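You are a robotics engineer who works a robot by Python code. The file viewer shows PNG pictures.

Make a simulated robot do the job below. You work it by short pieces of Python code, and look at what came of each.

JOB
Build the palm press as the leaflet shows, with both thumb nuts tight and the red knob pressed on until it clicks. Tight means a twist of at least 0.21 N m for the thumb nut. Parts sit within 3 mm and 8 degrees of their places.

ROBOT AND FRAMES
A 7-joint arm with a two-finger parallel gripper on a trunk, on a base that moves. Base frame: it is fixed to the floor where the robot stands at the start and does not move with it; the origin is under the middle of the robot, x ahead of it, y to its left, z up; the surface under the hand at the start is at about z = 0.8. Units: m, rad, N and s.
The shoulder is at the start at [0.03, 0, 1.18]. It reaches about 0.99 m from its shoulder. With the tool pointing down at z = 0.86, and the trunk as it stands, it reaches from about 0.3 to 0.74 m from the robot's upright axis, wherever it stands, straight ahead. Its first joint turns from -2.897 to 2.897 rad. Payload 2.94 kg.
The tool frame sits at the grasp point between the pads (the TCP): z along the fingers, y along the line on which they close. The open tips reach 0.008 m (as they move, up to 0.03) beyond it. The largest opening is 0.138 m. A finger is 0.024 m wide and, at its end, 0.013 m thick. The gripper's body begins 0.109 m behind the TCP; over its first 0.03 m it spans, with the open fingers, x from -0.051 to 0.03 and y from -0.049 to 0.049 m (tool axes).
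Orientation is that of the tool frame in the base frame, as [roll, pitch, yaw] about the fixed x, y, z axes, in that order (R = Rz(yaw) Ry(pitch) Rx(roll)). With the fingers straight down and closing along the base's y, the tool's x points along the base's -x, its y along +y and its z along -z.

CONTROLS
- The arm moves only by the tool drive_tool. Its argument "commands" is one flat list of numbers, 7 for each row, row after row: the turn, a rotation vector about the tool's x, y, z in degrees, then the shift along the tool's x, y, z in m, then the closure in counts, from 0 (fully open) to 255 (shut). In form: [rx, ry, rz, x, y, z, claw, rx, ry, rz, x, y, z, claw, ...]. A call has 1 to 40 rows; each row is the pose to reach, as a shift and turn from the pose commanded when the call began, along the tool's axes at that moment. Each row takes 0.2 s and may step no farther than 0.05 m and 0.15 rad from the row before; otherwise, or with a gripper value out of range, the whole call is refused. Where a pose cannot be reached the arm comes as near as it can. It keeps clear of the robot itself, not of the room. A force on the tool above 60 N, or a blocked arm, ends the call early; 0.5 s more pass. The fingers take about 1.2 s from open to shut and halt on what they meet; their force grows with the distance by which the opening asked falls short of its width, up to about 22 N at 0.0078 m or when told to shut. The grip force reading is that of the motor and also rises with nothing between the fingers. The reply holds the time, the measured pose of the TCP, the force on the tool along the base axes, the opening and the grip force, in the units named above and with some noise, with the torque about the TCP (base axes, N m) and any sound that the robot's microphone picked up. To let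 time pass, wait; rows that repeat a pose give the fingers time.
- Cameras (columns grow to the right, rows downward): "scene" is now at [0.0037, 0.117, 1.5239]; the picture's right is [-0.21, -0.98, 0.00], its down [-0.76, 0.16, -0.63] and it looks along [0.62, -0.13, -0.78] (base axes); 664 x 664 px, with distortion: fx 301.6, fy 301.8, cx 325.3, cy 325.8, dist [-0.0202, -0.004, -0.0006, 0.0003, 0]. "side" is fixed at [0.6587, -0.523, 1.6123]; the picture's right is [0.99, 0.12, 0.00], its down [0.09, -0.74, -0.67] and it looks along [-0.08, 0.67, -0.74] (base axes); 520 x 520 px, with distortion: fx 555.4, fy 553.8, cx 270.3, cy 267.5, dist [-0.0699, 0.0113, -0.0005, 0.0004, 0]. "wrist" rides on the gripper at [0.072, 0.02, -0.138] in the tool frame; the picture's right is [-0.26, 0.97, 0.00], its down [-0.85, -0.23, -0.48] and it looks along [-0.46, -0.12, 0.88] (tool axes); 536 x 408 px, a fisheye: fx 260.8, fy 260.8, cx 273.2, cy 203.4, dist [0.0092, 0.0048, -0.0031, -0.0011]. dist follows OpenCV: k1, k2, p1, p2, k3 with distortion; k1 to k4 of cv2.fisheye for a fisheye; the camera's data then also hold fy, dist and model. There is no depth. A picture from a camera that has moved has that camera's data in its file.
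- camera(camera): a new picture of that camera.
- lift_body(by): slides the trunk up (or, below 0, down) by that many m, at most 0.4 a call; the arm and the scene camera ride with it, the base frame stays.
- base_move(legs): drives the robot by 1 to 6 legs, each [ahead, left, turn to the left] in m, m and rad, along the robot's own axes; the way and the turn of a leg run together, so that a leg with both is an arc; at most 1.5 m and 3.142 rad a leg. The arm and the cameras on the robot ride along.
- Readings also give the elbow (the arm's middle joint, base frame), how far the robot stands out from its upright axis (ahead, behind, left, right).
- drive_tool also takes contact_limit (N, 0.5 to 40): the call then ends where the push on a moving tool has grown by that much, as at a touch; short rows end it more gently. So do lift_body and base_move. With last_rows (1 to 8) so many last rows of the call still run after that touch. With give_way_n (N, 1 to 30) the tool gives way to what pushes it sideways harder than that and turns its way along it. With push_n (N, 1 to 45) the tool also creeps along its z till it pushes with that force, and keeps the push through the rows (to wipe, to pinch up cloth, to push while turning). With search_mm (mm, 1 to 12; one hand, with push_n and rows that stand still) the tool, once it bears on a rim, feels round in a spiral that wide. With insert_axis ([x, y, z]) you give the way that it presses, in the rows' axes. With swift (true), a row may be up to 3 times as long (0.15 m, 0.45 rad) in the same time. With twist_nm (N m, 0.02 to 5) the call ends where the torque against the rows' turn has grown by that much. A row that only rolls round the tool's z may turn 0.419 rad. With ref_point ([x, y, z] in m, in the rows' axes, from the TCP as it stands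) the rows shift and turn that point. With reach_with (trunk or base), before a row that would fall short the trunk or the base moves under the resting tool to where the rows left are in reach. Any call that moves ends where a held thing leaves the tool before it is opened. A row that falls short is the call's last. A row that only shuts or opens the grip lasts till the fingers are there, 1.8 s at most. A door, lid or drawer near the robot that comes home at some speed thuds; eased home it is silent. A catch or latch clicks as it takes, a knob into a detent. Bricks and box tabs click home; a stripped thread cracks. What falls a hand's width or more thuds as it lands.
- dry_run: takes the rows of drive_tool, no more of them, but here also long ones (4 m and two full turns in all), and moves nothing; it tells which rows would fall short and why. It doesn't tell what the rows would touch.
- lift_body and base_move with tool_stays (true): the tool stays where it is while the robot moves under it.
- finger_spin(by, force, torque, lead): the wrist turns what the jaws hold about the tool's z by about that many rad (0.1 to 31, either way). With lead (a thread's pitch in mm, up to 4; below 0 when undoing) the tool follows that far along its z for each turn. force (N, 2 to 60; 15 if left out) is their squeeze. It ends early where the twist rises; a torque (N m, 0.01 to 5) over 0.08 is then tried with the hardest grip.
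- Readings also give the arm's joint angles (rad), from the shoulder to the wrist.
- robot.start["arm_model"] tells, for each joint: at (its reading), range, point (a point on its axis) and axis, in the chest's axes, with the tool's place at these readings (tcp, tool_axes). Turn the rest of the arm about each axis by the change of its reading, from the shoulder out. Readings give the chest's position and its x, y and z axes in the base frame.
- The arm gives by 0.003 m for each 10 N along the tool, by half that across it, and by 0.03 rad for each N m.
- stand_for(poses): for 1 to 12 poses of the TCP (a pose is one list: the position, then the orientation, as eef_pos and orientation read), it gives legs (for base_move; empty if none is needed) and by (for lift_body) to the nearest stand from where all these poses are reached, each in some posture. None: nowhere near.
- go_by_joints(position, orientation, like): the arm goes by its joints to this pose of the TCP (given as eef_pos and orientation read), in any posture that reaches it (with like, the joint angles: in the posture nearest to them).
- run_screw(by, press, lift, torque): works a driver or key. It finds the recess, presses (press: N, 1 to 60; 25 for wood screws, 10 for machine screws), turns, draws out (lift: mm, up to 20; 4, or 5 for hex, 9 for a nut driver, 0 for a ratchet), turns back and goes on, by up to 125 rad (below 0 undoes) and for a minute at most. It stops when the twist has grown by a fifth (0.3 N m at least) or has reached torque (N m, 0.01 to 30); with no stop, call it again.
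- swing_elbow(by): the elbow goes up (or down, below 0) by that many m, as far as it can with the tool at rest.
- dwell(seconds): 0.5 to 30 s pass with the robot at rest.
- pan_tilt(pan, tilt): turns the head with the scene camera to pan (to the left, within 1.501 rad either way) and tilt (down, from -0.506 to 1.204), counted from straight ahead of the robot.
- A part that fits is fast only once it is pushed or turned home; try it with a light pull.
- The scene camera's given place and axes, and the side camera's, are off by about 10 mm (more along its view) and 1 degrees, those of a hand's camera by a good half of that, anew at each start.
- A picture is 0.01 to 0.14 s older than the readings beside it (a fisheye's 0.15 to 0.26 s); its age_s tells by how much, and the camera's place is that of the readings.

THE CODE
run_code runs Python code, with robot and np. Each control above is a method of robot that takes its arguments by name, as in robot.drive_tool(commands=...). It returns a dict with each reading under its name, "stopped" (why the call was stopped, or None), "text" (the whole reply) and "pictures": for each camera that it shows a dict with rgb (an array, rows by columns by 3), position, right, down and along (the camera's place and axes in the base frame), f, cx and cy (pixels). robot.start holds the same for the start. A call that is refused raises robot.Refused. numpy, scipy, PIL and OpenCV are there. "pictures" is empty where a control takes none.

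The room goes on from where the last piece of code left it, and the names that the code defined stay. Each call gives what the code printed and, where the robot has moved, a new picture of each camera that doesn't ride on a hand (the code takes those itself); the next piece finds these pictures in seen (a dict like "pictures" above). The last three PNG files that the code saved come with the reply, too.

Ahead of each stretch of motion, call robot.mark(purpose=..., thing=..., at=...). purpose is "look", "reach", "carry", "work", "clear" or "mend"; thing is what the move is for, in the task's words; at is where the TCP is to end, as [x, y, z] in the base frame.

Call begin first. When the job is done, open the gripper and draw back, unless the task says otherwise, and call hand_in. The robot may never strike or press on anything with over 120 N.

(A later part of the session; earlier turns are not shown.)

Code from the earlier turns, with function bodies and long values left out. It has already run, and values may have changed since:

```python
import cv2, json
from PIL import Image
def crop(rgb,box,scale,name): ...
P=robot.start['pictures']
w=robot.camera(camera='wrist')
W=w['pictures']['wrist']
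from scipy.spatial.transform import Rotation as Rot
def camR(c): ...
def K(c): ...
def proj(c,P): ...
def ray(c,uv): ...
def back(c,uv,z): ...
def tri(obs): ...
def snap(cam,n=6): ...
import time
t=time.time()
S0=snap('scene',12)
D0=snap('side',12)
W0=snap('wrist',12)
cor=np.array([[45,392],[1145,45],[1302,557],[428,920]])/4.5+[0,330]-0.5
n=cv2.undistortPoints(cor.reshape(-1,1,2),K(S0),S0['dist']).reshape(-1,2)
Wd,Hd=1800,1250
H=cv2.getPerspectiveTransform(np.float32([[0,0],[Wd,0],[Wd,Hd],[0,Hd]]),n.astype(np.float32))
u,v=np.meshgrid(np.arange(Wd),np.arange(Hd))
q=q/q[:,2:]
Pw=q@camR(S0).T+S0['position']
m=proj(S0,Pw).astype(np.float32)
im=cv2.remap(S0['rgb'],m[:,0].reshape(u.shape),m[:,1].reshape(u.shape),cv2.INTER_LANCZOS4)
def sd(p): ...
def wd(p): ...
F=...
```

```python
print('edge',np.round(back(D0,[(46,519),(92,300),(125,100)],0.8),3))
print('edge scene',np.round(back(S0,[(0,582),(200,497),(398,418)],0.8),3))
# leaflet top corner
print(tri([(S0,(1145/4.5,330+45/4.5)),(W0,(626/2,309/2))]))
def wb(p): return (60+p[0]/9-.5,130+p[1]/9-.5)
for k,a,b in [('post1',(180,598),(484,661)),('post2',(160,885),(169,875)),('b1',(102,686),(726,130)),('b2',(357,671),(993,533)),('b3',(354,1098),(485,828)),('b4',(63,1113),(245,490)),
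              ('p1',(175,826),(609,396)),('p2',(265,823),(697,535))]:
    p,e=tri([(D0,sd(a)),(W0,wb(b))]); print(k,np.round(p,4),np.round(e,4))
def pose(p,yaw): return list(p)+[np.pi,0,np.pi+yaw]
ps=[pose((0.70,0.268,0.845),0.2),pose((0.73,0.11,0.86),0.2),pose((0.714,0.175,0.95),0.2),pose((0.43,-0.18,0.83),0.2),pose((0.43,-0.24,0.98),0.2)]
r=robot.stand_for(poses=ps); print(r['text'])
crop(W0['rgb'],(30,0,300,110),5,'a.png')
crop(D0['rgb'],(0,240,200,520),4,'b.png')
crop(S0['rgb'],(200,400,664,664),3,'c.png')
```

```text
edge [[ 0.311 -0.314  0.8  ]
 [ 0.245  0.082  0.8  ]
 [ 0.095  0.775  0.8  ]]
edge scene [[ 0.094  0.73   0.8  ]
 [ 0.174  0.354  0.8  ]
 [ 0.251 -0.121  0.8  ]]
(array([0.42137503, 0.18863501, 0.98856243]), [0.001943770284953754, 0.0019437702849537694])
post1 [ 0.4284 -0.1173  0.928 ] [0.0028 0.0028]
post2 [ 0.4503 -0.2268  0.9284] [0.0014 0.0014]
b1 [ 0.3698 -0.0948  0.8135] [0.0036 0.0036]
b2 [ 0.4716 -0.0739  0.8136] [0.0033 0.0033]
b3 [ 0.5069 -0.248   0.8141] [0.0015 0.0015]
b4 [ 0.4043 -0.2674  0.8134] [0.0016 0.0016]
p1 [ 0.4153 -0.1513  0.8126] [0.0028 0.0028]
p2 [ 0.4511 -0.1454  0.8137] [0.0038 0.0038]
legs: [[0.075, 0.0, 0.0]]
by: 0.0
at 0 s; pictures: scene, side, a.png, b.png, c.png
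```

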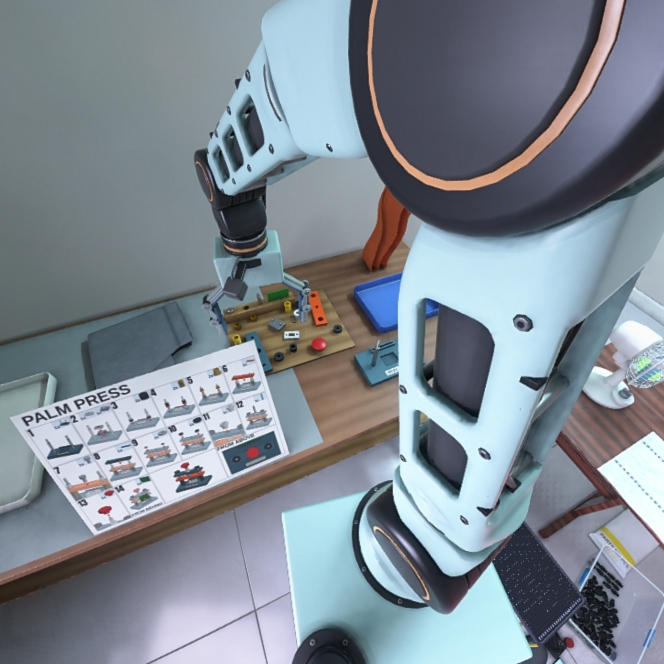

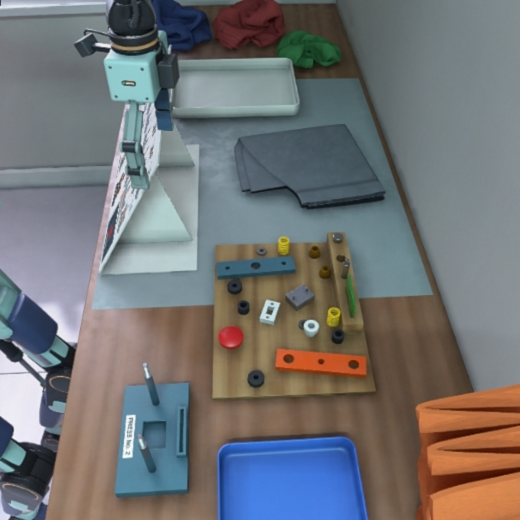

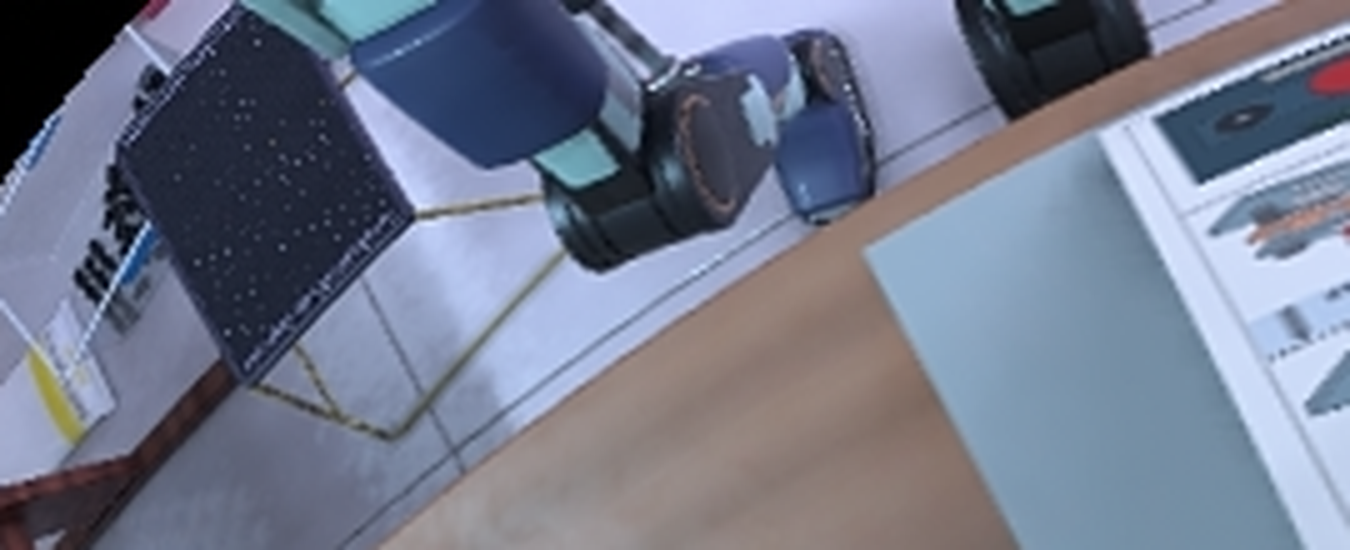

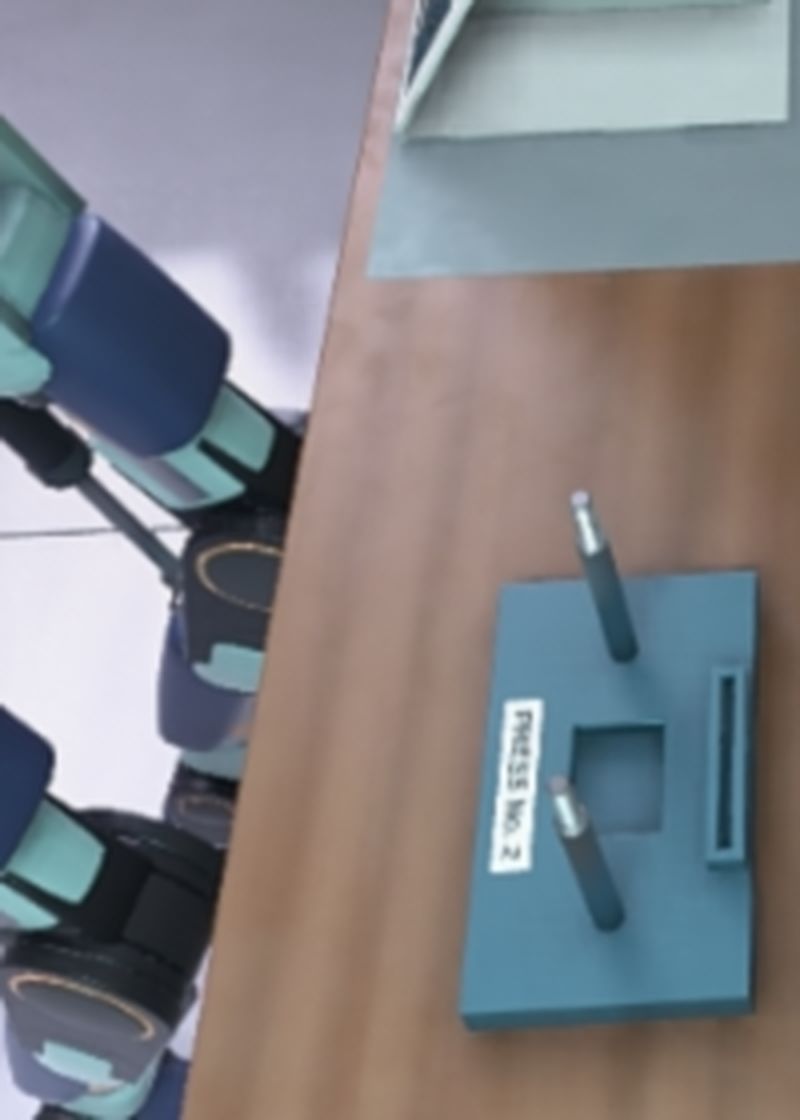

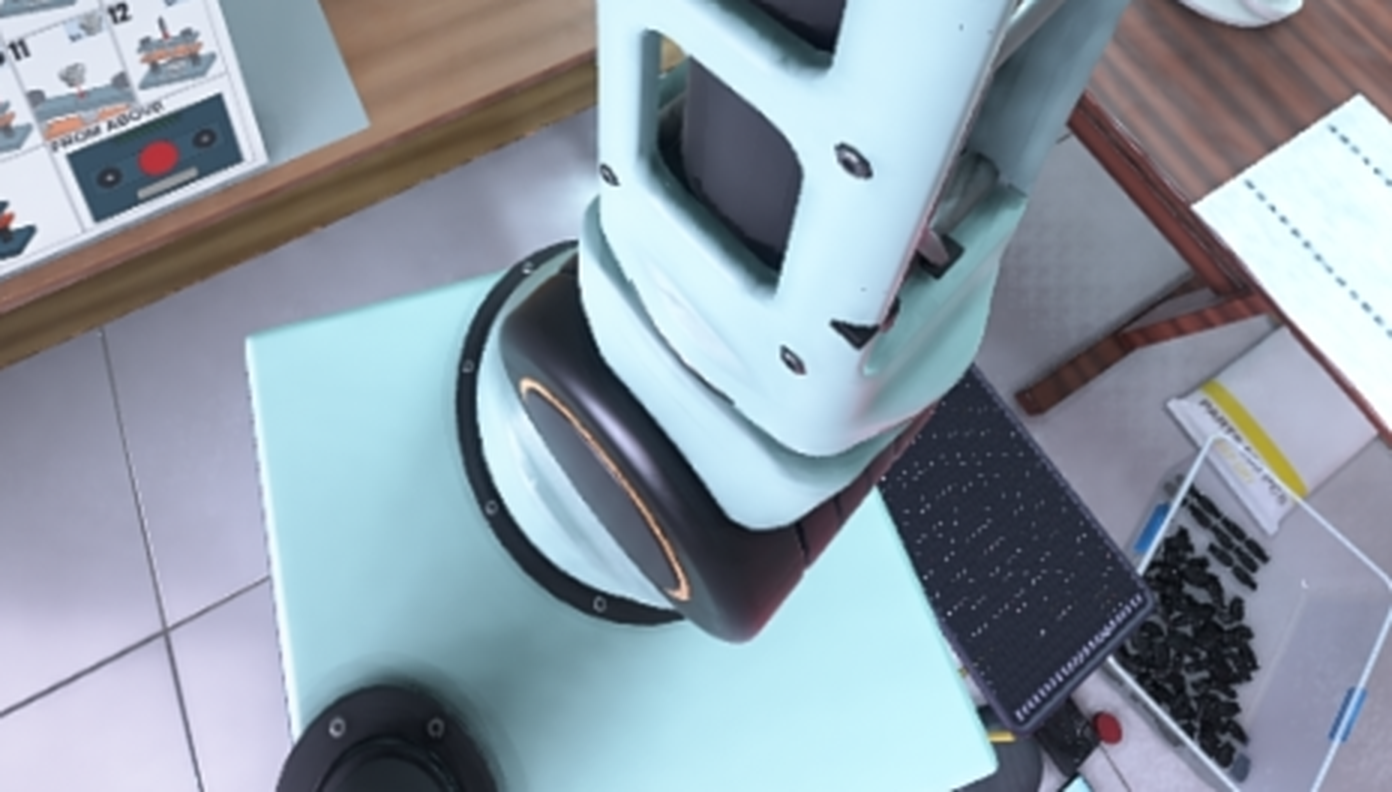

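```python
VIEWS=[dict(W0,name='start')]
LOG=[]
def show(r):
    LOG.append({k:v for k,v in r.items() if k!='pictures'})
    print('t',r['time_s'],'pos',r['eef_pos'],'ori',r['orientation'],'F',r['wrist_force'],'M',r['moment'],'w',r['grip_width'],'gf',r['finger_force'],'stop',r['stopped'])
    extra=[l for l in r['text'].split('\n') if l.split(':')[0] not in ('time_s','eef_pos','orientation','wrist_force','moment','grip_width','finger_force','joint angles','elbow','trunk travel left (down, up)','robot x, y, heading','stands out','chest position','chest axes','head pan, tilt')]
    if extra: print('  >>',' | '.join(extra))
robot.mark(purpose='reach',thing='die block',at=[0.465,0.15,1.107])
r=robot.base_move(legs=[[0.06,0,0]],contact_limit=10)
print(r['text']); last=r
W1=snap('wrist',5); VIEWS.append(dict(W1,name='afterbase'))
print({k:v for k,v in W1.items() if k!='rgb'})
```

```text
time_s: 1.9
eef_pos: [0.4654, 0.151, 1.1081]
orientation: [-3.141, 0.0, -3.141]
wrist_force: [-0.1, 0.3, 0.4]
moment: [0.03, -0.03, 0.01]
grip_width: 0.1379
finger_force: 0.0
joint angles: [-0.421, 0.148, -0.042, 1.963, 0.007, 1.028, 0.377]
elbow: [0.1702, 0.0339, 1.531]
trunk travel left (down, up): [-0.4, 0.054]
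robot x, y, heading: [0.063, -0.0009, 0.001]
stands out: [0.456, 0.283, 0.283, 0.283]
chest position: [0.0593, 0.0007, 1.1795]
chest axes: [[1.0, -0.001, 0.0004], [0.001, 1.0, 0.0], [-0.0004, 0.0, 1.0]]
head pan, tilt: [-0.213, 0.89]
{'position': array([0.3911, 0.1711, 1.2459]), 'right': array([ 2.628e-01,  9.648e-01, -1.000e-04]), 'down': array([ 0.8482, -0.2311,  0.4767]), 'along': array([ 0.4599, -0.1254, -0.8791]), 'f': 260.8, 'cx': 273.2, 'cy': 203.4, 'fy': 260.8, 'dist': array([ 0.0092,  0.0048, -0.0031, -0.0011]), 'model': 'fisheye', 'age_s': 0.172, 'sd': 5.000223636627197}
at 2 s; pictures: scene, side
```

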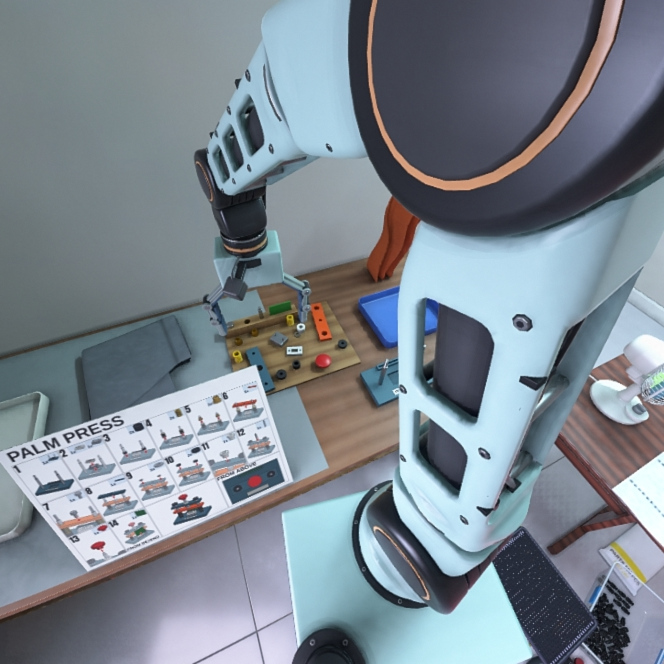

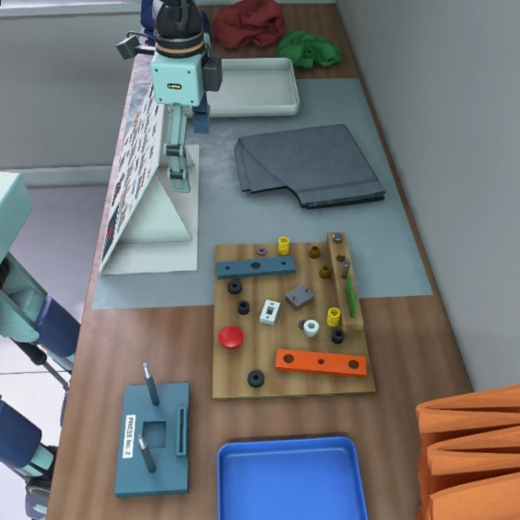

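```python
for i in range(4):
    w=robot.camera(camera='wrist'); c=w['pictures']['wrist']; print(c['position'],c['right'],c['along'],c['age_s'],w['taken'])
print(w['text'])
from scipy.interpolate import CubicSpline, PchipInterpolator
def Rpsi(psi):
    a=np.radians(psi); return np.array([[np.cos(a),np.sin(a),0],[np.sin(a),-np.cos(a),0],[0,0,-1.]])
def Rmeas(r): return Rot.from_euler('xyz',r['orientation']).as_matrix()
def psi_of(R): return np.degrees(np.arctan2(R[1,0],R[0,0]))%360
print(np.round(Rpsi(180),3),np.round(Rmeas(last),4))
crop(W1['rgb'],(0,0,536,408),2.5,'a.png')
```

```text
[0.3911 0.1711 1.2459] [ 2.628e-01  9.648e-01 -1.000e-04] [ 0.4599 -0.1254 -0.8791] 0.172 
[0.3911 0.1711 1.2459] [ 2.628e-01  9.648e-01 -1.000e-04] [ 0.4599 -0.1254 -0.8791] 0.172 
[0.3911 0.1711 1.2459] [ 2.628e-01  9.648e-01 -1.000e-04] [ 0.4599 -0.1254 -0.8791] 0.172 
[0.3911 0.1711 1.2459] [ 2.628e-01  9.648e-01 -1.000e-04] [ 0.4599 -0.1254 -0.8791] 0.172 
taken
[[-1.  0.  0.]
 [ 0.  1.  0.]
 [ 0.  0. -1.]] [[-1.e+00 -6.e-04  0.e+00]
 [-6.e-04  1.e+00 -6.e-04]
 [-0.e+00 -6.e-04 -1.e+00]]
at 2 s; pictures: a.png
```

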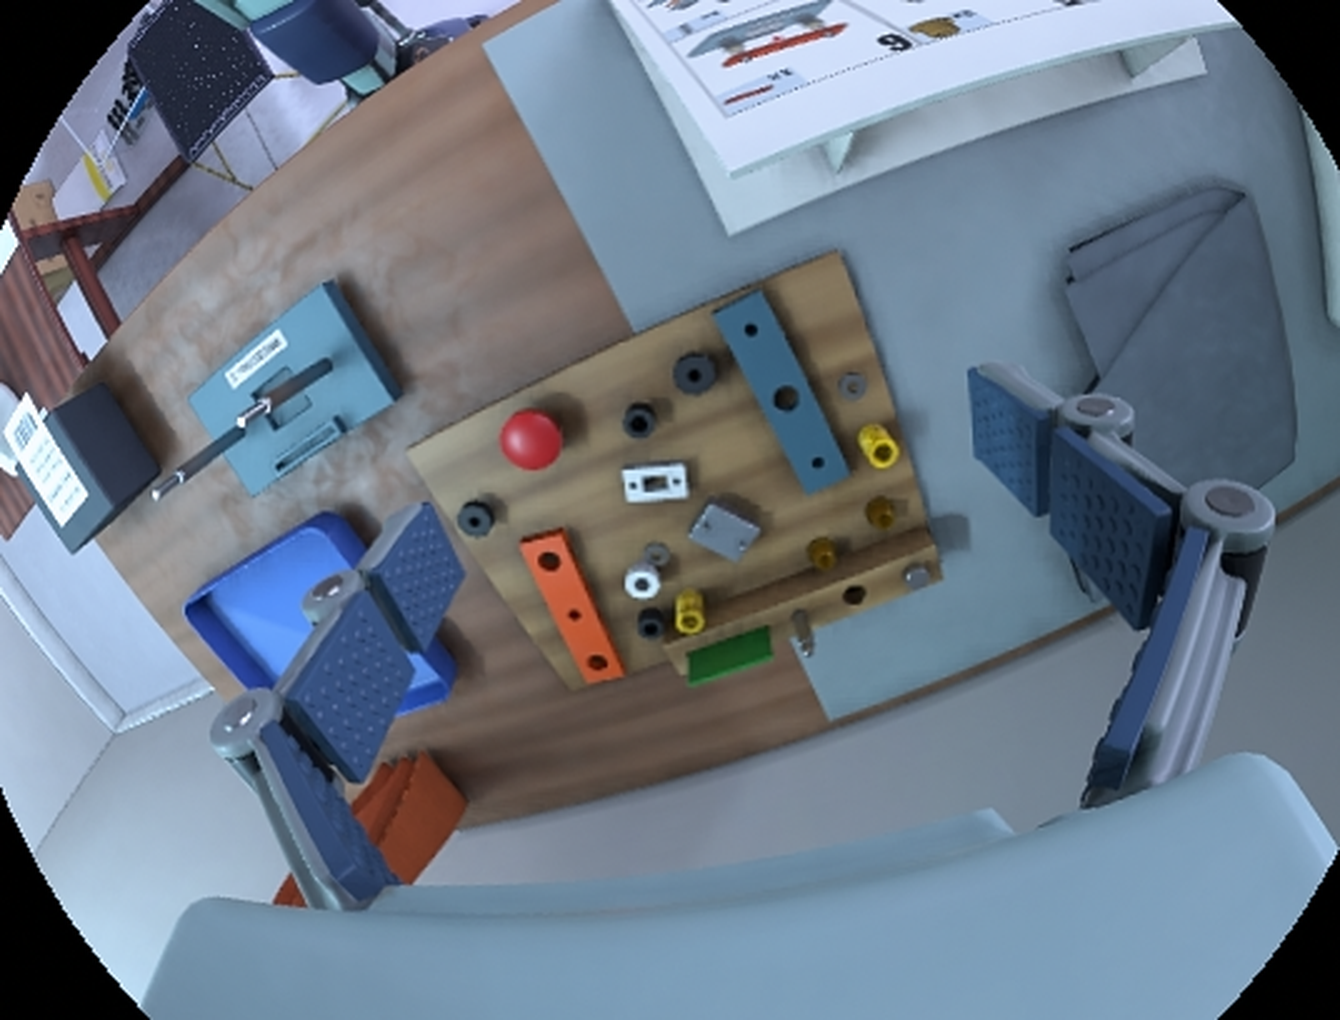

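```python
CMD={'p':np.array([0.4651,0.151,1.1077]),'R':Rpsi(180.05),'claw':0}
def rounded(pts,rad):
    pts=[np.array(p,float) for p in pts]; out=[pts[0]]
    for i in range(1,len(pts)-1):
        a,b,c=pts[i-1],pts[i],pts[i+1]; la=np.linalg.norm(b-a); lc=np.linalg.norm(c-b)
        rr=rad[i-1] if isinstance(rad,(list,tuple)) else rad
        ra=min(rr,la*(1 if i==1 else .5)); rc=min(rr,lc*(1 if i==len(pts)-2 else .5))
        s=b+(a-b)/max(la,1e-9)*ra; e=b+(c-b)/max(lc,1e-9)*rc
        for t in np.linspace(0,1,15): out.append((1-t)**2*s+2*t*(1-t)*b+t*t*e)
    out.append(pts[-1]); return np.array(out)
def sm(x): x=np.clip(x,0,1); return x*x*(3-2*x)
def plan(wps,R=None,claw=None,v=0.22,rad=0.05,ys=(0,1),cs=(0,1),hold=0,nmin=2,turn=None):
    p0,R0,c0=CMD['p'],CMD['R'],CMD['claw']
    if R is None: R=R0
    if np.isscalar(R): R=Rpsi(R)
    if claw is None: claw=c0
    P=rounded([p0]+list(wps),rad); L=np.r_[0,np.cumsum(np.linalg.norm(np.diff(P,axis=0),axis=1))]
    rv=Rot.from_matrix(R0.T@R).as_rotvec()
    for n in range(nmin,41):
        t=np.arange(n+1)/n; s=0.35*t+0.65*sm(t)
        Q=np.c_[[np.interp(s*L[-1],L,P[:,k]) for k in range(3)]].T
        u=np.clip((t-ys[0])/(ys[1]-ys[0]),0,1); f=0.6*u+0.4*sm(u)
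        if np.linalg.norm(np.diff(Q,axis=0),axis=1).max()<=min(v*0.2,0.049) and np.diff(f).max()*np.linalg.norm(rv)<=0.147: break
    rows=[]
    for i in range(1,n+1):
        cl=c0+(claw-c0)*np.clip((t[i]-cs[0])/(cs[1]-cs[0]),0,1)
        rows.append(list(np.degrees(rv*f[i]))+list(R0.T@(Q[i]-p0))+[float(round(cl))])
    rows+= [rows[-1]]*hold
    return rows,Q[-1],R,claw
def flat(rows): return [float(x) for r in rows for x in r]
def go(wps,R=None,claw=None,v=0.22,rad=0.05,ys=(0,1),cs=(0,1),hold=0,nmin=2,quiet=False,**kw):
    global last
    rows,p,R,cl=plan(wps,R,claw,v,rad,ys,cs,hold,nmin)
    r=robot.drive_tool(commands=flat(rows),**kw); last=r
    if r['stopped'] is None: CMD.update(p=p,R=R,claw=cl)
    else: CMD.update(p=np.array(r['eef_pos']),R=R,claw=cl); print('STOPPED; CMD reset to measured')
    show(r); r['cmd']=dict(CMD); LOG[-1]['cmd']=dict(CMD)
    print('   n',len(rows),'meas-cmd mm',np.round((np.array(r['eef_pos'])-CMD['p'])*1e3,1),'rot mrad',np.round(Rot.from_matrix(Rmeas(r)@CMD['R'].T).as_rotvec()*1e3,1))
    return r
def view(name,n=5):
    c=snap('wrist',n); c['name']=name; c['eef']=np.array(last['eef_pos']); c['Rt']=Rmeas(last); c['cmd']=dict(CMD); c['w']=last['grip_width']; c['q']=last['joint angles']; VIEWS.append(c); return c
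VIEWS[0].update(eef=np.array(robot.start['eef_pos']),Rt=Rmeas(robot.start),w=0.1379)
VIEWS[1].update(eef=np.array(last['eef_pos']),Rt=Rmeas(last),w=0.1379)
tgt=[0.636,0.1326,0.915]
robot.mark(purpose='reach',thing='die block',at=tgt)
r=go([[0.636,0.1326,1.02],tgt],R=224,claw=150,rad=0.10)
print(r['pictures'].keys())
W2=view('die_hover'); crop(W2['rgb'],(0,0,536,408),2.5,'a.png')
print(W2['position'],W2['right'],W2['along'])
```

```text
t 4.1 pos [0.6365, 0.1328, 0.9156] ori [-3.139, 0.0, -2.378] F [-0.2, 0.4, -0.2] M [0.0, -0.04, 0.03] w 0.057 gf 0.1 stop None
  >> joints allow a turn about the tool's z of: [4.189, -3.142]
   n 9 meas-cmd mm [0.5 0.2 0.6] rot mrad [-1.9 -1.8 -4.4]
dict_keys([])
[0.568  0.0978 1.0532] [-0.4781  0.8784 -0.0023] [ 0.4192  0.2258 -0.8794]
at 4 s; pictures: scene, side, a.png
```

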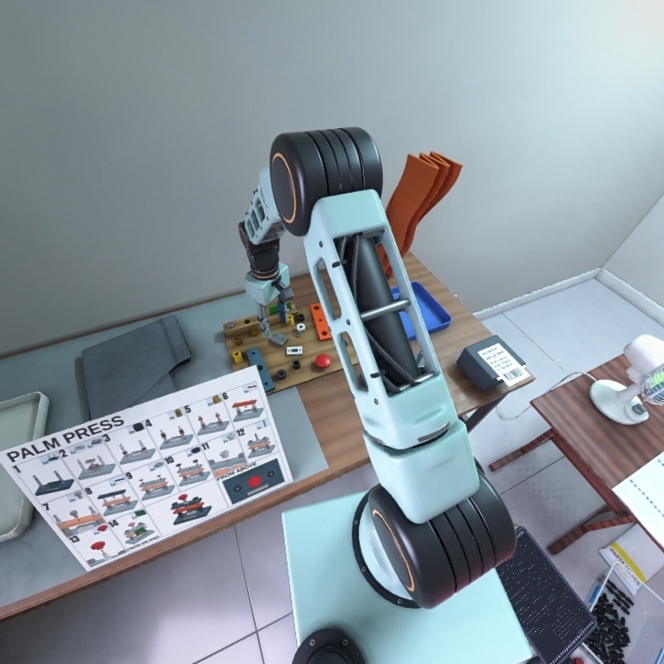

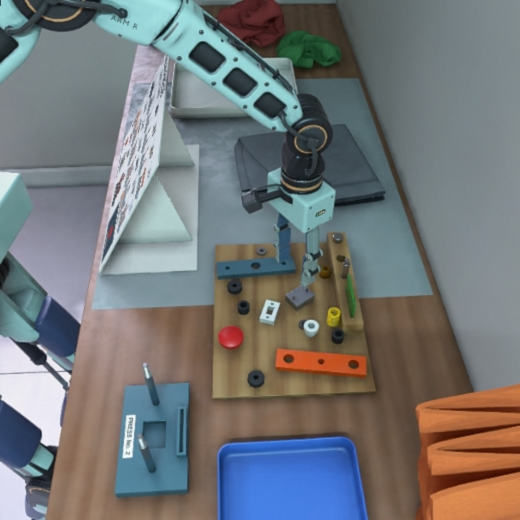

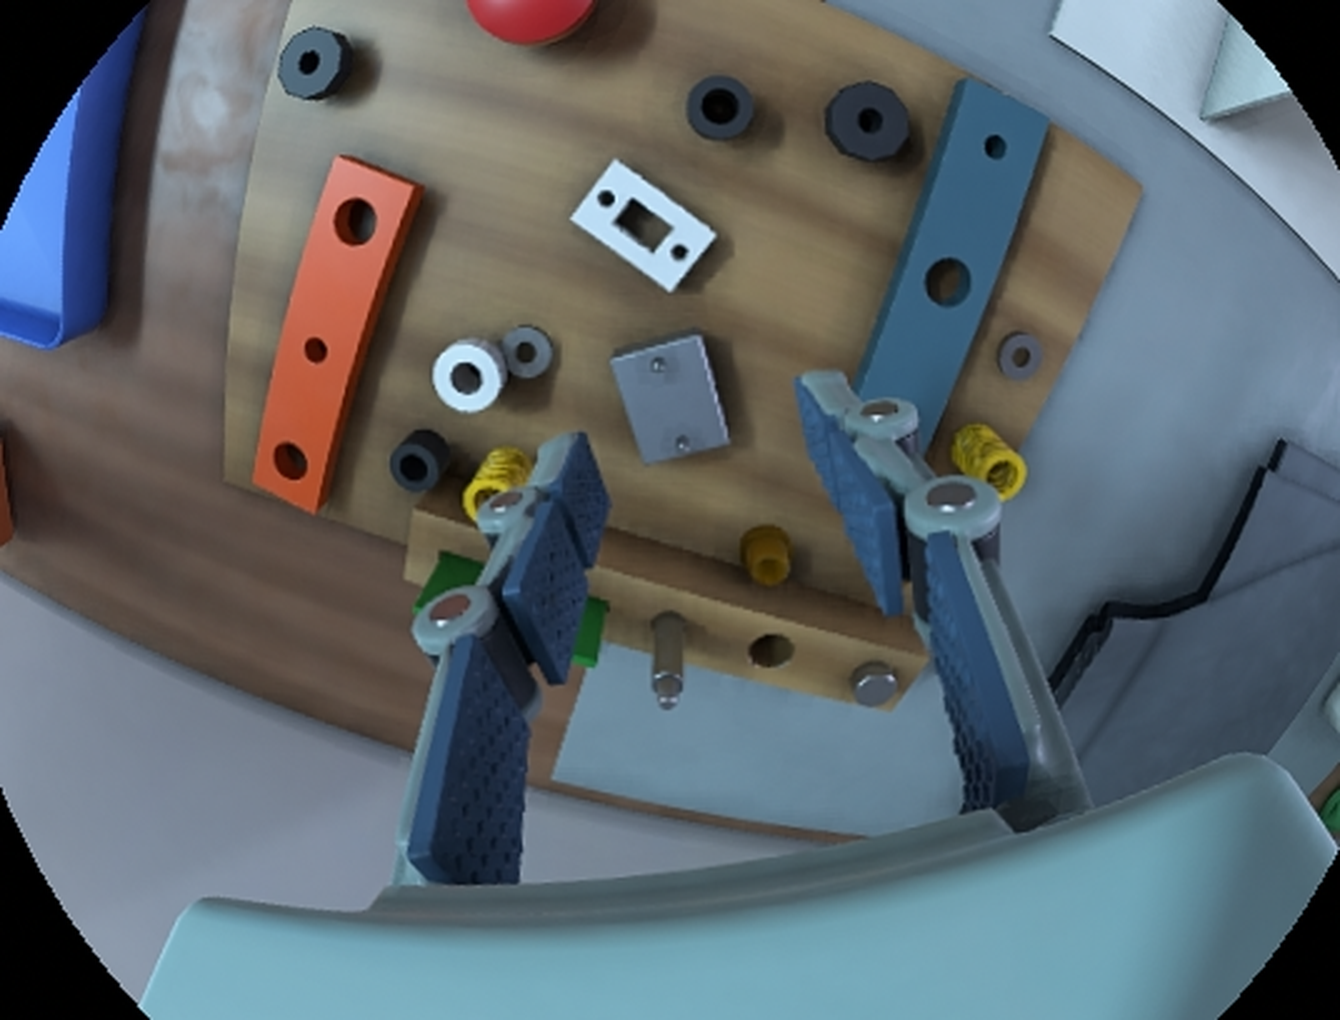

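```python
for c in VIEWS:
    Rt=c['Rt']; print(c['name'],np.round(Rt.T@(c['position']-c['eef']),4),np.round(Rot.from_matrix(Rt.T@camR(c)).as_euler('ZXZ',degrees=True),3))
def zoom(rgb,box,scale,name=None,pts=(),curves=(),grid=0,gam=1.0):
    x0,y0,x1,y1=[int(b) for b in box]
    a=rgb
    if gam!=1: a=(255*(rgb/255.)**gam).astype(np.uint8)
    im=np.array(Image.fromarray(a).crop((x0,y0,x1,y1)).resize((int((x1-x0)*scale),int((y1-y0)*scale)),Image.BICUBIC))
    T=lambda p:((np.array(p,float)-[x0,y0]+.5)*scale-.5)
    if grid:
        for x in range((x0//grid+1)*grid,x1,grid):
            X=int(T((x,0))[0]); cv2.line(im,(X,0),(X,8),(255,255,0),1); cv2.putText(im,str(x),(X-12,20),0,.4,(255,255,0),1)
        for y in range((y0//grid+1)*grid,y1,grid):
            Y=int(T((0,y))[1]); cv2.line(im,(0,Y),(8,Y),(255,255,0),1); cv2.putText(im,str(y),(10,Y+4),0,.4,(255,255,0),1)
    for cu in curves:
        col=(0,255,0)
        if isinstance(cu,tuple): cu,col=cu
        cv2.polylines(im,[np.round(T(cu)*16).astype(np.int32)],False,col,1,cv2.LINE_AA,4)
    for p in pts:
        q=np.round(T(p)*16).astype(int); cv2.circle(im,(int(q[0]),int(q[1])),24,(255,0,255),-1,cv2.LINE_AA,4)
    if name: Image.fromarray(im).save(name)
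    return im
def tile(ims,name,cols=None):
    cols=cols or len(ims); h=max(i.shape[0] for i in ims); w=max(i.shape[1] for i in ims); rows=(len(ims)+cols-1)//cols
    o=np.zeros((h*rows,w*cols,3),np.uint8)
    for k,i in enumerate(ims): o[(k//cols)*h:(k//cols)*h+i.shape[0],(k%cols)*w:(k%cols)*w+i.shape[1]]=i
    Image.fromarray(o).save(name)
tile([zoom(W0['rgb'],(140,190,200,270),8,grid=10,gam=.8),zoom(W0['rgb'],(375,135,435,215),8,grid=10,gam=.8),zoom(W2['rgb'],(195,165,255,245),8,grid=10,gam=.8),zoom(W2['rgb'],(305,140,365,220),8,grid=10,gam=.8)],'a.png',2)
```

```text
start [ 0.0736  0.0215 -0.1383] [ -74.966   28.466 -179.86 ]
afterbase [ 0.0743  0.0201 -0.1378] [ -74.777   28.46  -179.942]
die_hover [ 0.0737  0.0217 -0.1377] [ -74.826   28.392 -179.979]
at 4 s; pictures: a.png
```

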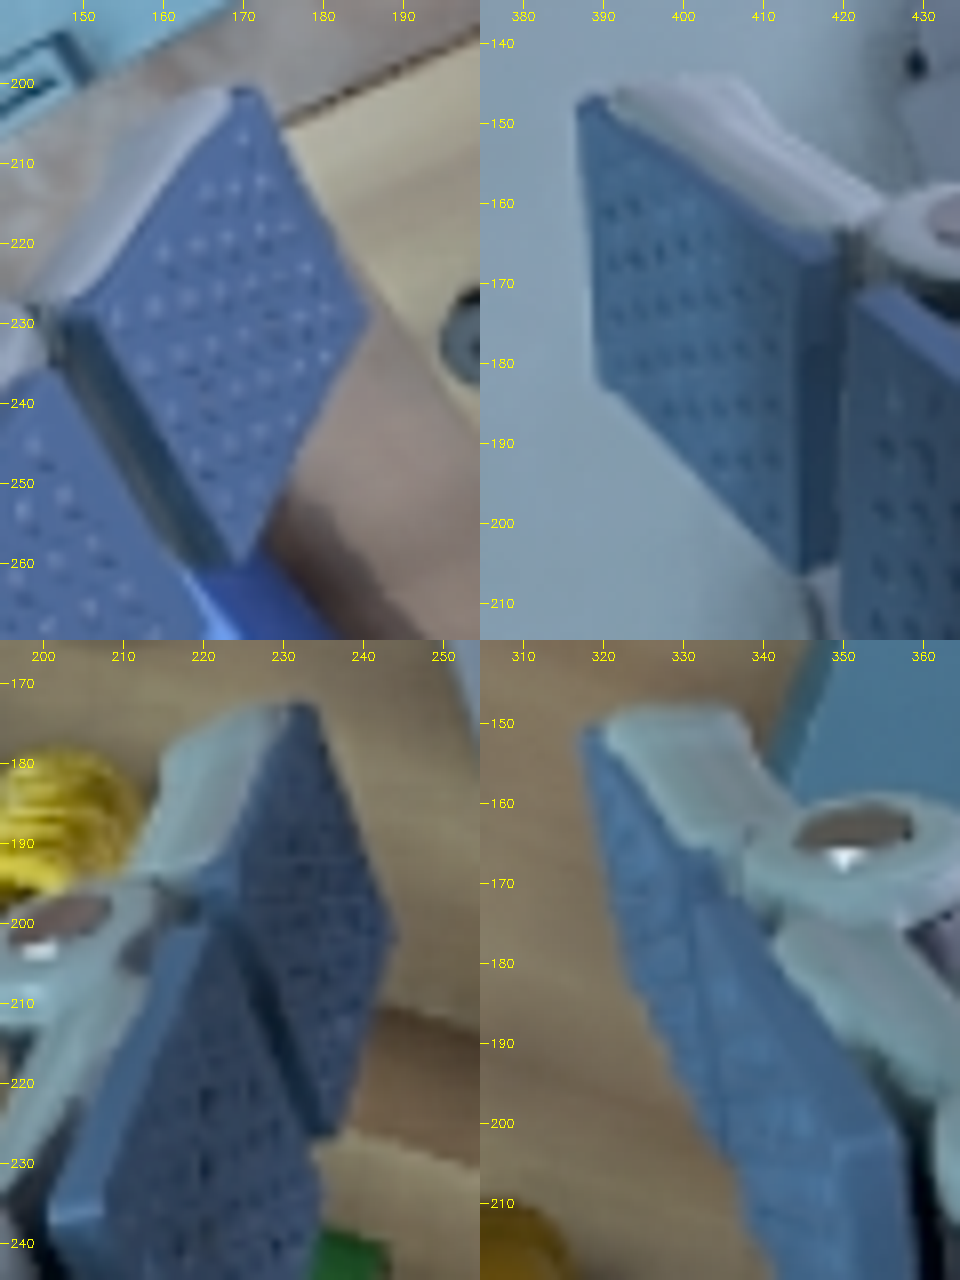

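```python
from scipy.optimize import least_squares
s25=lambda p:(p[0]/2.5-.5,p[1]/2.5-.5)
OBS={0:{k:wd(v[1]) for k,v in F.items() if k in('or1','or2','or3','bl1','bl2','bl3','nutA','nutB','spA','spB','white','wh1','wh2','washA','hole','punch','brB','sprA')},
1:{k:s25(v) for k,v in dict(or1=(549,561),or2=(574,614),or3=(597,662),bl1=(751,330),bl2=(786,398),bl3=(818,462),nutA=(695,375),nutB=(474,521),spA=(638,422),spB=(650,626),white=(642,584),washB=(656,554),wh1=(633,485),wh2=(678,481),washA=(852,385),hole=(854,595),punch=(918,577),brB=(823,559),sprA=(883,453)).items()},
2:{k:s25(v) for k,v in dict(or1=(355,221),or2=(316,350),or3=(290,461),bl1=(995,146),bl2=(948,281),nutA=(870,120),nutB=(309,62),spA=(720,105),spB=(413,467),white=(466,378),washB=(525,352),wh1=(606,198),wh2=(679,252),washA=(1020,357),hole=(771,650),punch=(875,685),brB=(768,567),sprA=(1006,473)).items()}}
# nominal mount as reported (mean)
MT=np.mean([c['Rt'].T@(c['position']-c['eef']) for c in VIEWS],0); MR=Rot.from_matrix([c['Rt'].T@camR(c) for c in VIEWS]).mean().as_matrix()
def toolpose(c):
    R2=camR(c)@MR.T; R=Rot.from_matrix([c['Rt'],R2]).mean().as_matrix(); p=(c['eef']+c['position']-R@MT)/2
    return p,R
def mkcam(p,R,m):
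    Rc=R@MR@Rot.from_rotvec(m[3:6]).as_matrix(); c=dict(WK); c.update(position=p+R@(MT+m[:3]),right=Rc[:,0],down=Rc[:,1],along=Rc[:,2]); return c
WK={k:W0[k] for k in('f','fy','cx','cy','dist','model')}
names=list(OBS[1].keys())
P0=np.array([tri([(VIEWS[i],OBS[i][k]) for i in OBS if k in OBS[i]])[0] for k in names])
FING=[(0.1379,[(171.3,200.3),(185.8,229.3),(386.6,147.5),(389.0,182.5)]),(0.057,[(234,172.3),(244,202),(317,151.5),(322.5,182.5)])]
def fres(m,a,zs):
    ct=mkcam(np.zeros(3),np.eye(3),m); o=[]
    for (w,uv),z in zip(FING,zs):
        o.append((proj(ct,[(a,-w/2,z),(-a,-w/2,z),(a,w/2,z),(-a,w/2,z)])-uv).ravel())
    return np.concatenate(o)
def res(x,usef=True):
    m=x[:6]; a=x[6]; zs=x[7:9]; dp=x[9:27].reshape(3,6); P=x[27:].reshape(-1,3); o=[m[:3]/0.005,m[3:]/0.01,[(a-0.012)/0.001,(zs[0]-0.008)/0.001,(zs[1]-0.027)/0.005],dp[:,:3].ravel()/0.0004,dp[:,3:].ravel()/0.001]
    for i in OBS:
        p,R=toolpose(VIEWS[i]); c=mkcam(p+dp[i,:3],Rot.from_rotvec(dp[i,3:]).as_matrix()@R,m)
        ks=list(OBS[i]); o.append((proj(c,P[[names.index(k) for k in ks]])-[OBS[i][k] for k in ks]).ravel()/0.3)
    if usef: o.append(fres(m,a,zs)/0.4)
    return np.concatenate(o)
x0=np.r_[np.zeros(6),0.012,0.008,0.027,np.zeros(18),P0.ravel()]
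for uf in (False,True):
    s=least_squares(res,x0,args=(uf,),x_scale=0.001); x=s.x; C=np.linalg.inv(s.jac.T@s.jac)
    print(uf,s.cost,'m',np.round(x[:9]*1e3,2),'sd',np.round(np.sqrt(np.diag(C))[:9]*1e3,2)); print(np.round(fres(x[:6],x[6],x[7:9]),1))
print(np.round(x[9:27].reshape(3,6)*1e3,2))
for k,p in zip(names,x[27:].reshape(-1,3)): print(k,np.round(p,4))
M=x[:6].copy(); PT=dict(zip(names,x[27:].reshape(-1,3))); DP=x[9:27].reshape(3,6)
```

```text
False 20.802510405239676 m [-5.11e+00 -2.22e+00  1.00e-02 -3.16e+00 -5.20e-01  1.60e+00  1.20e+01
  8.00e+00  2.70e+01] sd [2.55 2.78 5.   3.43 5.32 7.13 1.   1.   5.  ]
[-2.5  0.9 -2.5  0.8 -9.5  0.8 -8.4  0.6 -5.7  2.1 -4.6  1.9 -7.4  1.8
 -5.9  2.5]
True 27.23408038961361 m [-5.79 -8.26  4.07 -6.29  9.01 -3.61 11.69  7.79 28.31] sd [0.32 0.4  1.01 1.8  2.05 1.67 0.1  0.96 1.05]
[ 0.2  0.  -0.   0.2 -0.1  0.3  0.  -0.2 -0.5 -0.2 -0.  -0.4 -0.3 -0.1
  0.5  0.4]
[[-0.23 -0.01  0.11  0.05  0.4  -0.68]
 [ 0.36  0.05 -0.07  0.21 -0.65  0.18]
 [-0.13 -0.04 -0.04 -0.22 -0.    0.55]]
or1 [ 0.6417 -0.0085  0.8157]
or2 [ 0.6975 -0.0076  0.8154]
or3 [ 0.7556 -0.0082  0.812 ]
bl1 [0.504  0.1836 0.8174]
bl2 [0.5574 0.1968 0.8171]
bl3 [0.6116 0.2103 0.8161]
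nutA [0.525  0.1398 0.8185]
nutB [ 0.5918 -0.0533  0.8171]
spA [0.5483 0.0936 0.8193]
spB [0.7276 0.0495 0.8141]
white [0.6758 0.0586 0.825 ]
washB [0.6631 0.0731 0.8062]
wh1 [0.5955 0.0753 0.8155]
wh2 [0.6007 0.1072 0.815 ]
washA [0.5631 0.2465 0.8085]
hole [0.7216 0.2188 0.8376]
punch [0.7135 0.2694 0.8445]
brB [0.6942 0.2016 0.8208]
sprA [0.6043 0.2543 0.8385]
at 4 s; pictures: none, as the robot has not moved
```

```python
from scipy.ndimage import map_coordinates, gaussian_filter1d, spline_filter
def prep(c):
    if 'sp' not in c: c['sp']=[spline_filter(c['rgb'][:,:,k].astype(np.float32),3,output=np.float32) for k in range(3)]
    return c['sp']
def findedge(img,uv,nrm,Rr=2.5,sig=0.5,pol=0):
    sp=prep(img); st=0.125; t=np.arange(-Rr-1.5,Rr+1.5+1e-6,st); tg=np.c_[-nrm[:,1],nrm[:,0]]
    pr=0
    for o in (-0.5,0,0.5):
        X=uv[:,None,:]+t[None,:,None]*nrm[:,None,:]+o*tg[:,None,:]
        pr=pr+np.stack([map_coordinates(s,[X[...,1],X[...,0]],order=3,prefilter=False,mode='nearest') for s in sp],-1)/3
    g=gaussian_filter1d(pr,sig/st,axis=1,order=1)/st
    mag=np.linalg.norm(g,axis=2)/np.sqrt(3)
    if pol: mag=mag*(np.sign(g.sum(2))==pol)
    w=mag*np.exp(-.5*(t/(Rr*1.0))**2)[None,:]
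    ismax=np.zeros_like(mag,bool); ismax[:,1:-1]=(mag[:,1:-1]>=mag[:,:-2])&(mag[:,1:-1]>mag[:,2:]); ismax[:,np.abs(t)>Rr]=False
    k=np.argmax(w*ismax,1); i=np.arange(len(k)); ok=ismax[i,k]; k=np.clip(k,1,len(t)-2)
    a,b,cc=mag[i,k-1],mag[i,k],mag[i,k+1]; d=t[k]+st*np.clip(.5*(a-cc)/np.minimum(a-2*b+cc,-1e-9),-1,1)
    inb=(uv[:,0]>3)&(uv[:,1]>3)&(uv[:,0]<img['rgb'].shape[1]-4)&(uv[:,1]<img['rgb'].shape[0]-4)
    return uv+d[:,None]*nrm,b*ok*inb
def circ(cx,cy,z,r,a0=0,a1=360,n=40):
    a=np.radians(np.linspace(a0,a1,n,endpoint=(a1-a0)<359)); P=np.c_[cx+r*np.cos(a),cy+r*np.sin(a),np.full(n,z)]
    return P,np.c_[-np.sin(a),np.cos(a),0*a]
def seg(A,B,n=12,m=0.1):
    A=np.array(A,float);B=np.array(B,float); t=np.linspace(m,1-m,n)[:,None]; return A+(B-A)*t,np.tile((B-A)/np.linalg.norm(B-A),(n,1))
def loc(cx,cy,yaw,pts):
    a=np.radians(yaw); pts=np.atleast_2d(np.array(pts,float)); return np.c_[cx+pts[:,0]*np.cos(a)-pts[:,1]*np.sin(a),cy+pts[:,0]*np.sin(a)+pts[:,1]*np.cos(a),pts[:,2]]
def rect(cx,cy,z,yaw,L,Wd,n=12,sides=(0,1,2,3)):
    C=loc(cx,cy,yaw,[(L/2,-Wd/2,z),(L/2,Wd/2,z),(-L/2,Wd/2,z),(-L/2,-Wd/2,z)])
    return cat([seg(C[i],C[(i+1)%4],n) for i in sides])
def cat(l): return np.vstack([a for a,b in l]),np.vstack([b for a,b in l])
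def meas(cam,img,PTn,Rr=2.5,thr=4,pol=0):
    P,T=PTn; uv=proj(cam,P); t=proj(cam,P+T*1e-4)-uv; t/=np.linalg.norm(t,axis=1)[:,None]; nrm=np.c_[t[:,1],-t[:,0]]
    e,s=findedge(img,uv,nrm,Rr,pol=pol); return e,nrm,(s>thr)*np.minimum(s/12,1)
def efit(model,x0,free,cams,Rs=(3,2,1.5),thr=4,draw=None,scale=8,margin=12,gam=0.8,prior=None,verbose=True):
    """model(x,i)->(P,T) for camera i ; cams list of (cam,img)"""
    x=dict(x0)
    sc=np.array([1. if k.startswith('yaw') or k.startswith('ang') else 1e-3 for k in free])
    for Rr in Rs:
        Ms=[meas(c,im,model(x,i),Rr,thr) for i,(c,im) in enumerate(cams)]
        def f(v):
            y=dict(x); y.update(zip(free,v*sc)); o=[((proj(c,model(y,i)[0])-e)*n).sum(1)*w for i,((c,im),(e,n,w)) in enumerate(zip(cams,Ms))]
            if prior: o.append(np.array([(y[k]-m)/s_*0.3 for k,(m,s_) in prior.items()]))
            return np.concatenate(o)
        s=least_squares(f,np.array([x[k] for k in free])/sc,loss='cauchy',f_scale=0.3,diff_step=None); x.update(zip(free,s.x*sc))
    if verbose: print({k:round(float(v),2 if k.startswith(('yaw','ang')) else 5) for k,v in x.items()},'mad px',round(float(np.median(np.abs(s.fun[s.fun!=0]))),3),'n',int((s.fun!=0).sum()))
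    if draw is not None:
        ims=[]
        for i,((c,im),(e,n,w)) in enumerate(zip(cams,Ms)):
            uv=proj(c,model(x,i)[0]); lo=np.maximum(uv.min(0)-margin,0); hi=uv.max(0)+margin
            sca=min(scale,900/(hi-lo).max())
            z=zoom(im['rgb'],(*lo,*hi),sca,gam=gam,grid=10); o=np.array([int(lo[0]),int(lo[1])])
            for p in uv: q=np.round(((p-o+.5)*sca-.5)*16).astype(int); cv2.circle(z,(int(q[0]),int(q[1])),18,(0,255,0),-1,cv2.LINE_AA,4)
            ims.append(z)
        if isinstance(draw,list): draw+=ims
        else: tile(ims,draw)
    return x
def cam_of(c):
    p,R=toolpose(c); d=c.get('dp',np.zeros(6)); return mkcam(p+d[:3],Rot.from_rotvec(d[3:]).as_matrix()@R,M)
for i in range(3): VIEWS[i]['dp']=DP[i]
RAD=dict(or1=.0085,or2=.0045,or3=.0085,bl1=.0045,bl2=.009,bl3=.0045,nutA=.004,nutB=.004,spA=.0065,spB=.0065,white=.0052,washB=.0045,wh1=.003,wh2=.003,washA=.0045,hole=.0095,punch=.009,sprA=.008)
ims=[]
for k,r_ in RAD.items():
    cams=[(cam_of(VIEWS[i]),VIEWS[i]) for i in OBS if k in OBS[i]]
    p=PT[k]; print(k,end=' ')
    x=efit(lambda x,i:circ(x['x'],x['y'],x['z'],x['r']),dict(x=p[0],y=p[1],z=p[2],r=r_),['x','y','z','r'],cams,Rs=(1.5,1.2,1),draw=ims,scale=6,margin=6)
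tile(ims,'a.png',9)
```

```text
or1 {'x': 0.64176, 'y': -0.00785, 'z': 0.81708, 'r': 0.00912} mad px 0.171 n 120
or2 {'x': 0.69565, 'y': -0.00591, 'z': 0.81943, 'r': 0.0052} mad px 0.175 n 120
or3 {'x': 0.75152, 'y': -0.00553, 'z': 0.81788, 'r': 0.00901} mad px 0.158 n 120
bl1 {'x': 0.50429, 'y': 0.18388, 'z': 0.81779, 'r': 0.00432} mad px 0.171 n 120
bl2 {'x': 0.55778, 'y': 0.19715, 'z': 0.81759, 'r': 0.00931} mad px 0.135 n 120
bl3 {'x': 0.6125, 'y': 0.21041, 'z': 0.81571, 'r': 0.00419} mad px 0.066 n 80
nutA {'x': 0.52525, 'y': 0.13974, 'z': 0.81945, 'r': 0.0043} mad px 0.16 n 120
nutB {'x': 0.59202, 'y': -0.0523, 'z': 0.81831, 'r': 0.00446} mad px 0.165 n 120
spA {'x': 0.54896, 'y': 0.09396, 'z': 0.82115, 'r': 0.0061} mad px 0.148 n 120
spB {'x': 0.72154, 'y': 0.05185, 'z': 0.82464, 'r': 0.00601} mad px 0.147 n 110
white {'x': 0.67528, 'y': 0.05898, 'z': 0.8266, 'r': 0.00608} mad px 0.116 n 120
washB {'x': 0.6605, 'y': 0.07422, 'z': 0.814, 'r': 0.00406} mad px 0.1 n 67
wh1 {'x': 0.59558, 'y': 0.07555, 'z': 0.81608, 'r': 0.00278} mad px 0.14 n 120
wh2 {'x': 0.60071, 'y': 0.10707, 'z': 0.8158, 'r': 0.00264} mad px 0.101 n 120
washA {'x': 0.56325, 'y': 0.24607, 'z': 0.81077, 'r': 0.00422} mad px 0.101 n 120
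hole {'x': 0.72165, 'y': 0.21898, 'z': 0.83815, 'r': 0.00946} mad px 0.132 n 120
punch {'x': 0.71332, 'y': 0.2685, 'z': 0.84841, 'r': 0.0102} mad px 0.17 n 116
sprA {'x': 0.60614, 'y': 0.25517, 'z': 0.83646, 'r': 0.00667} mad px 0.118 n 117
at 4 s; pictures: a.png
```

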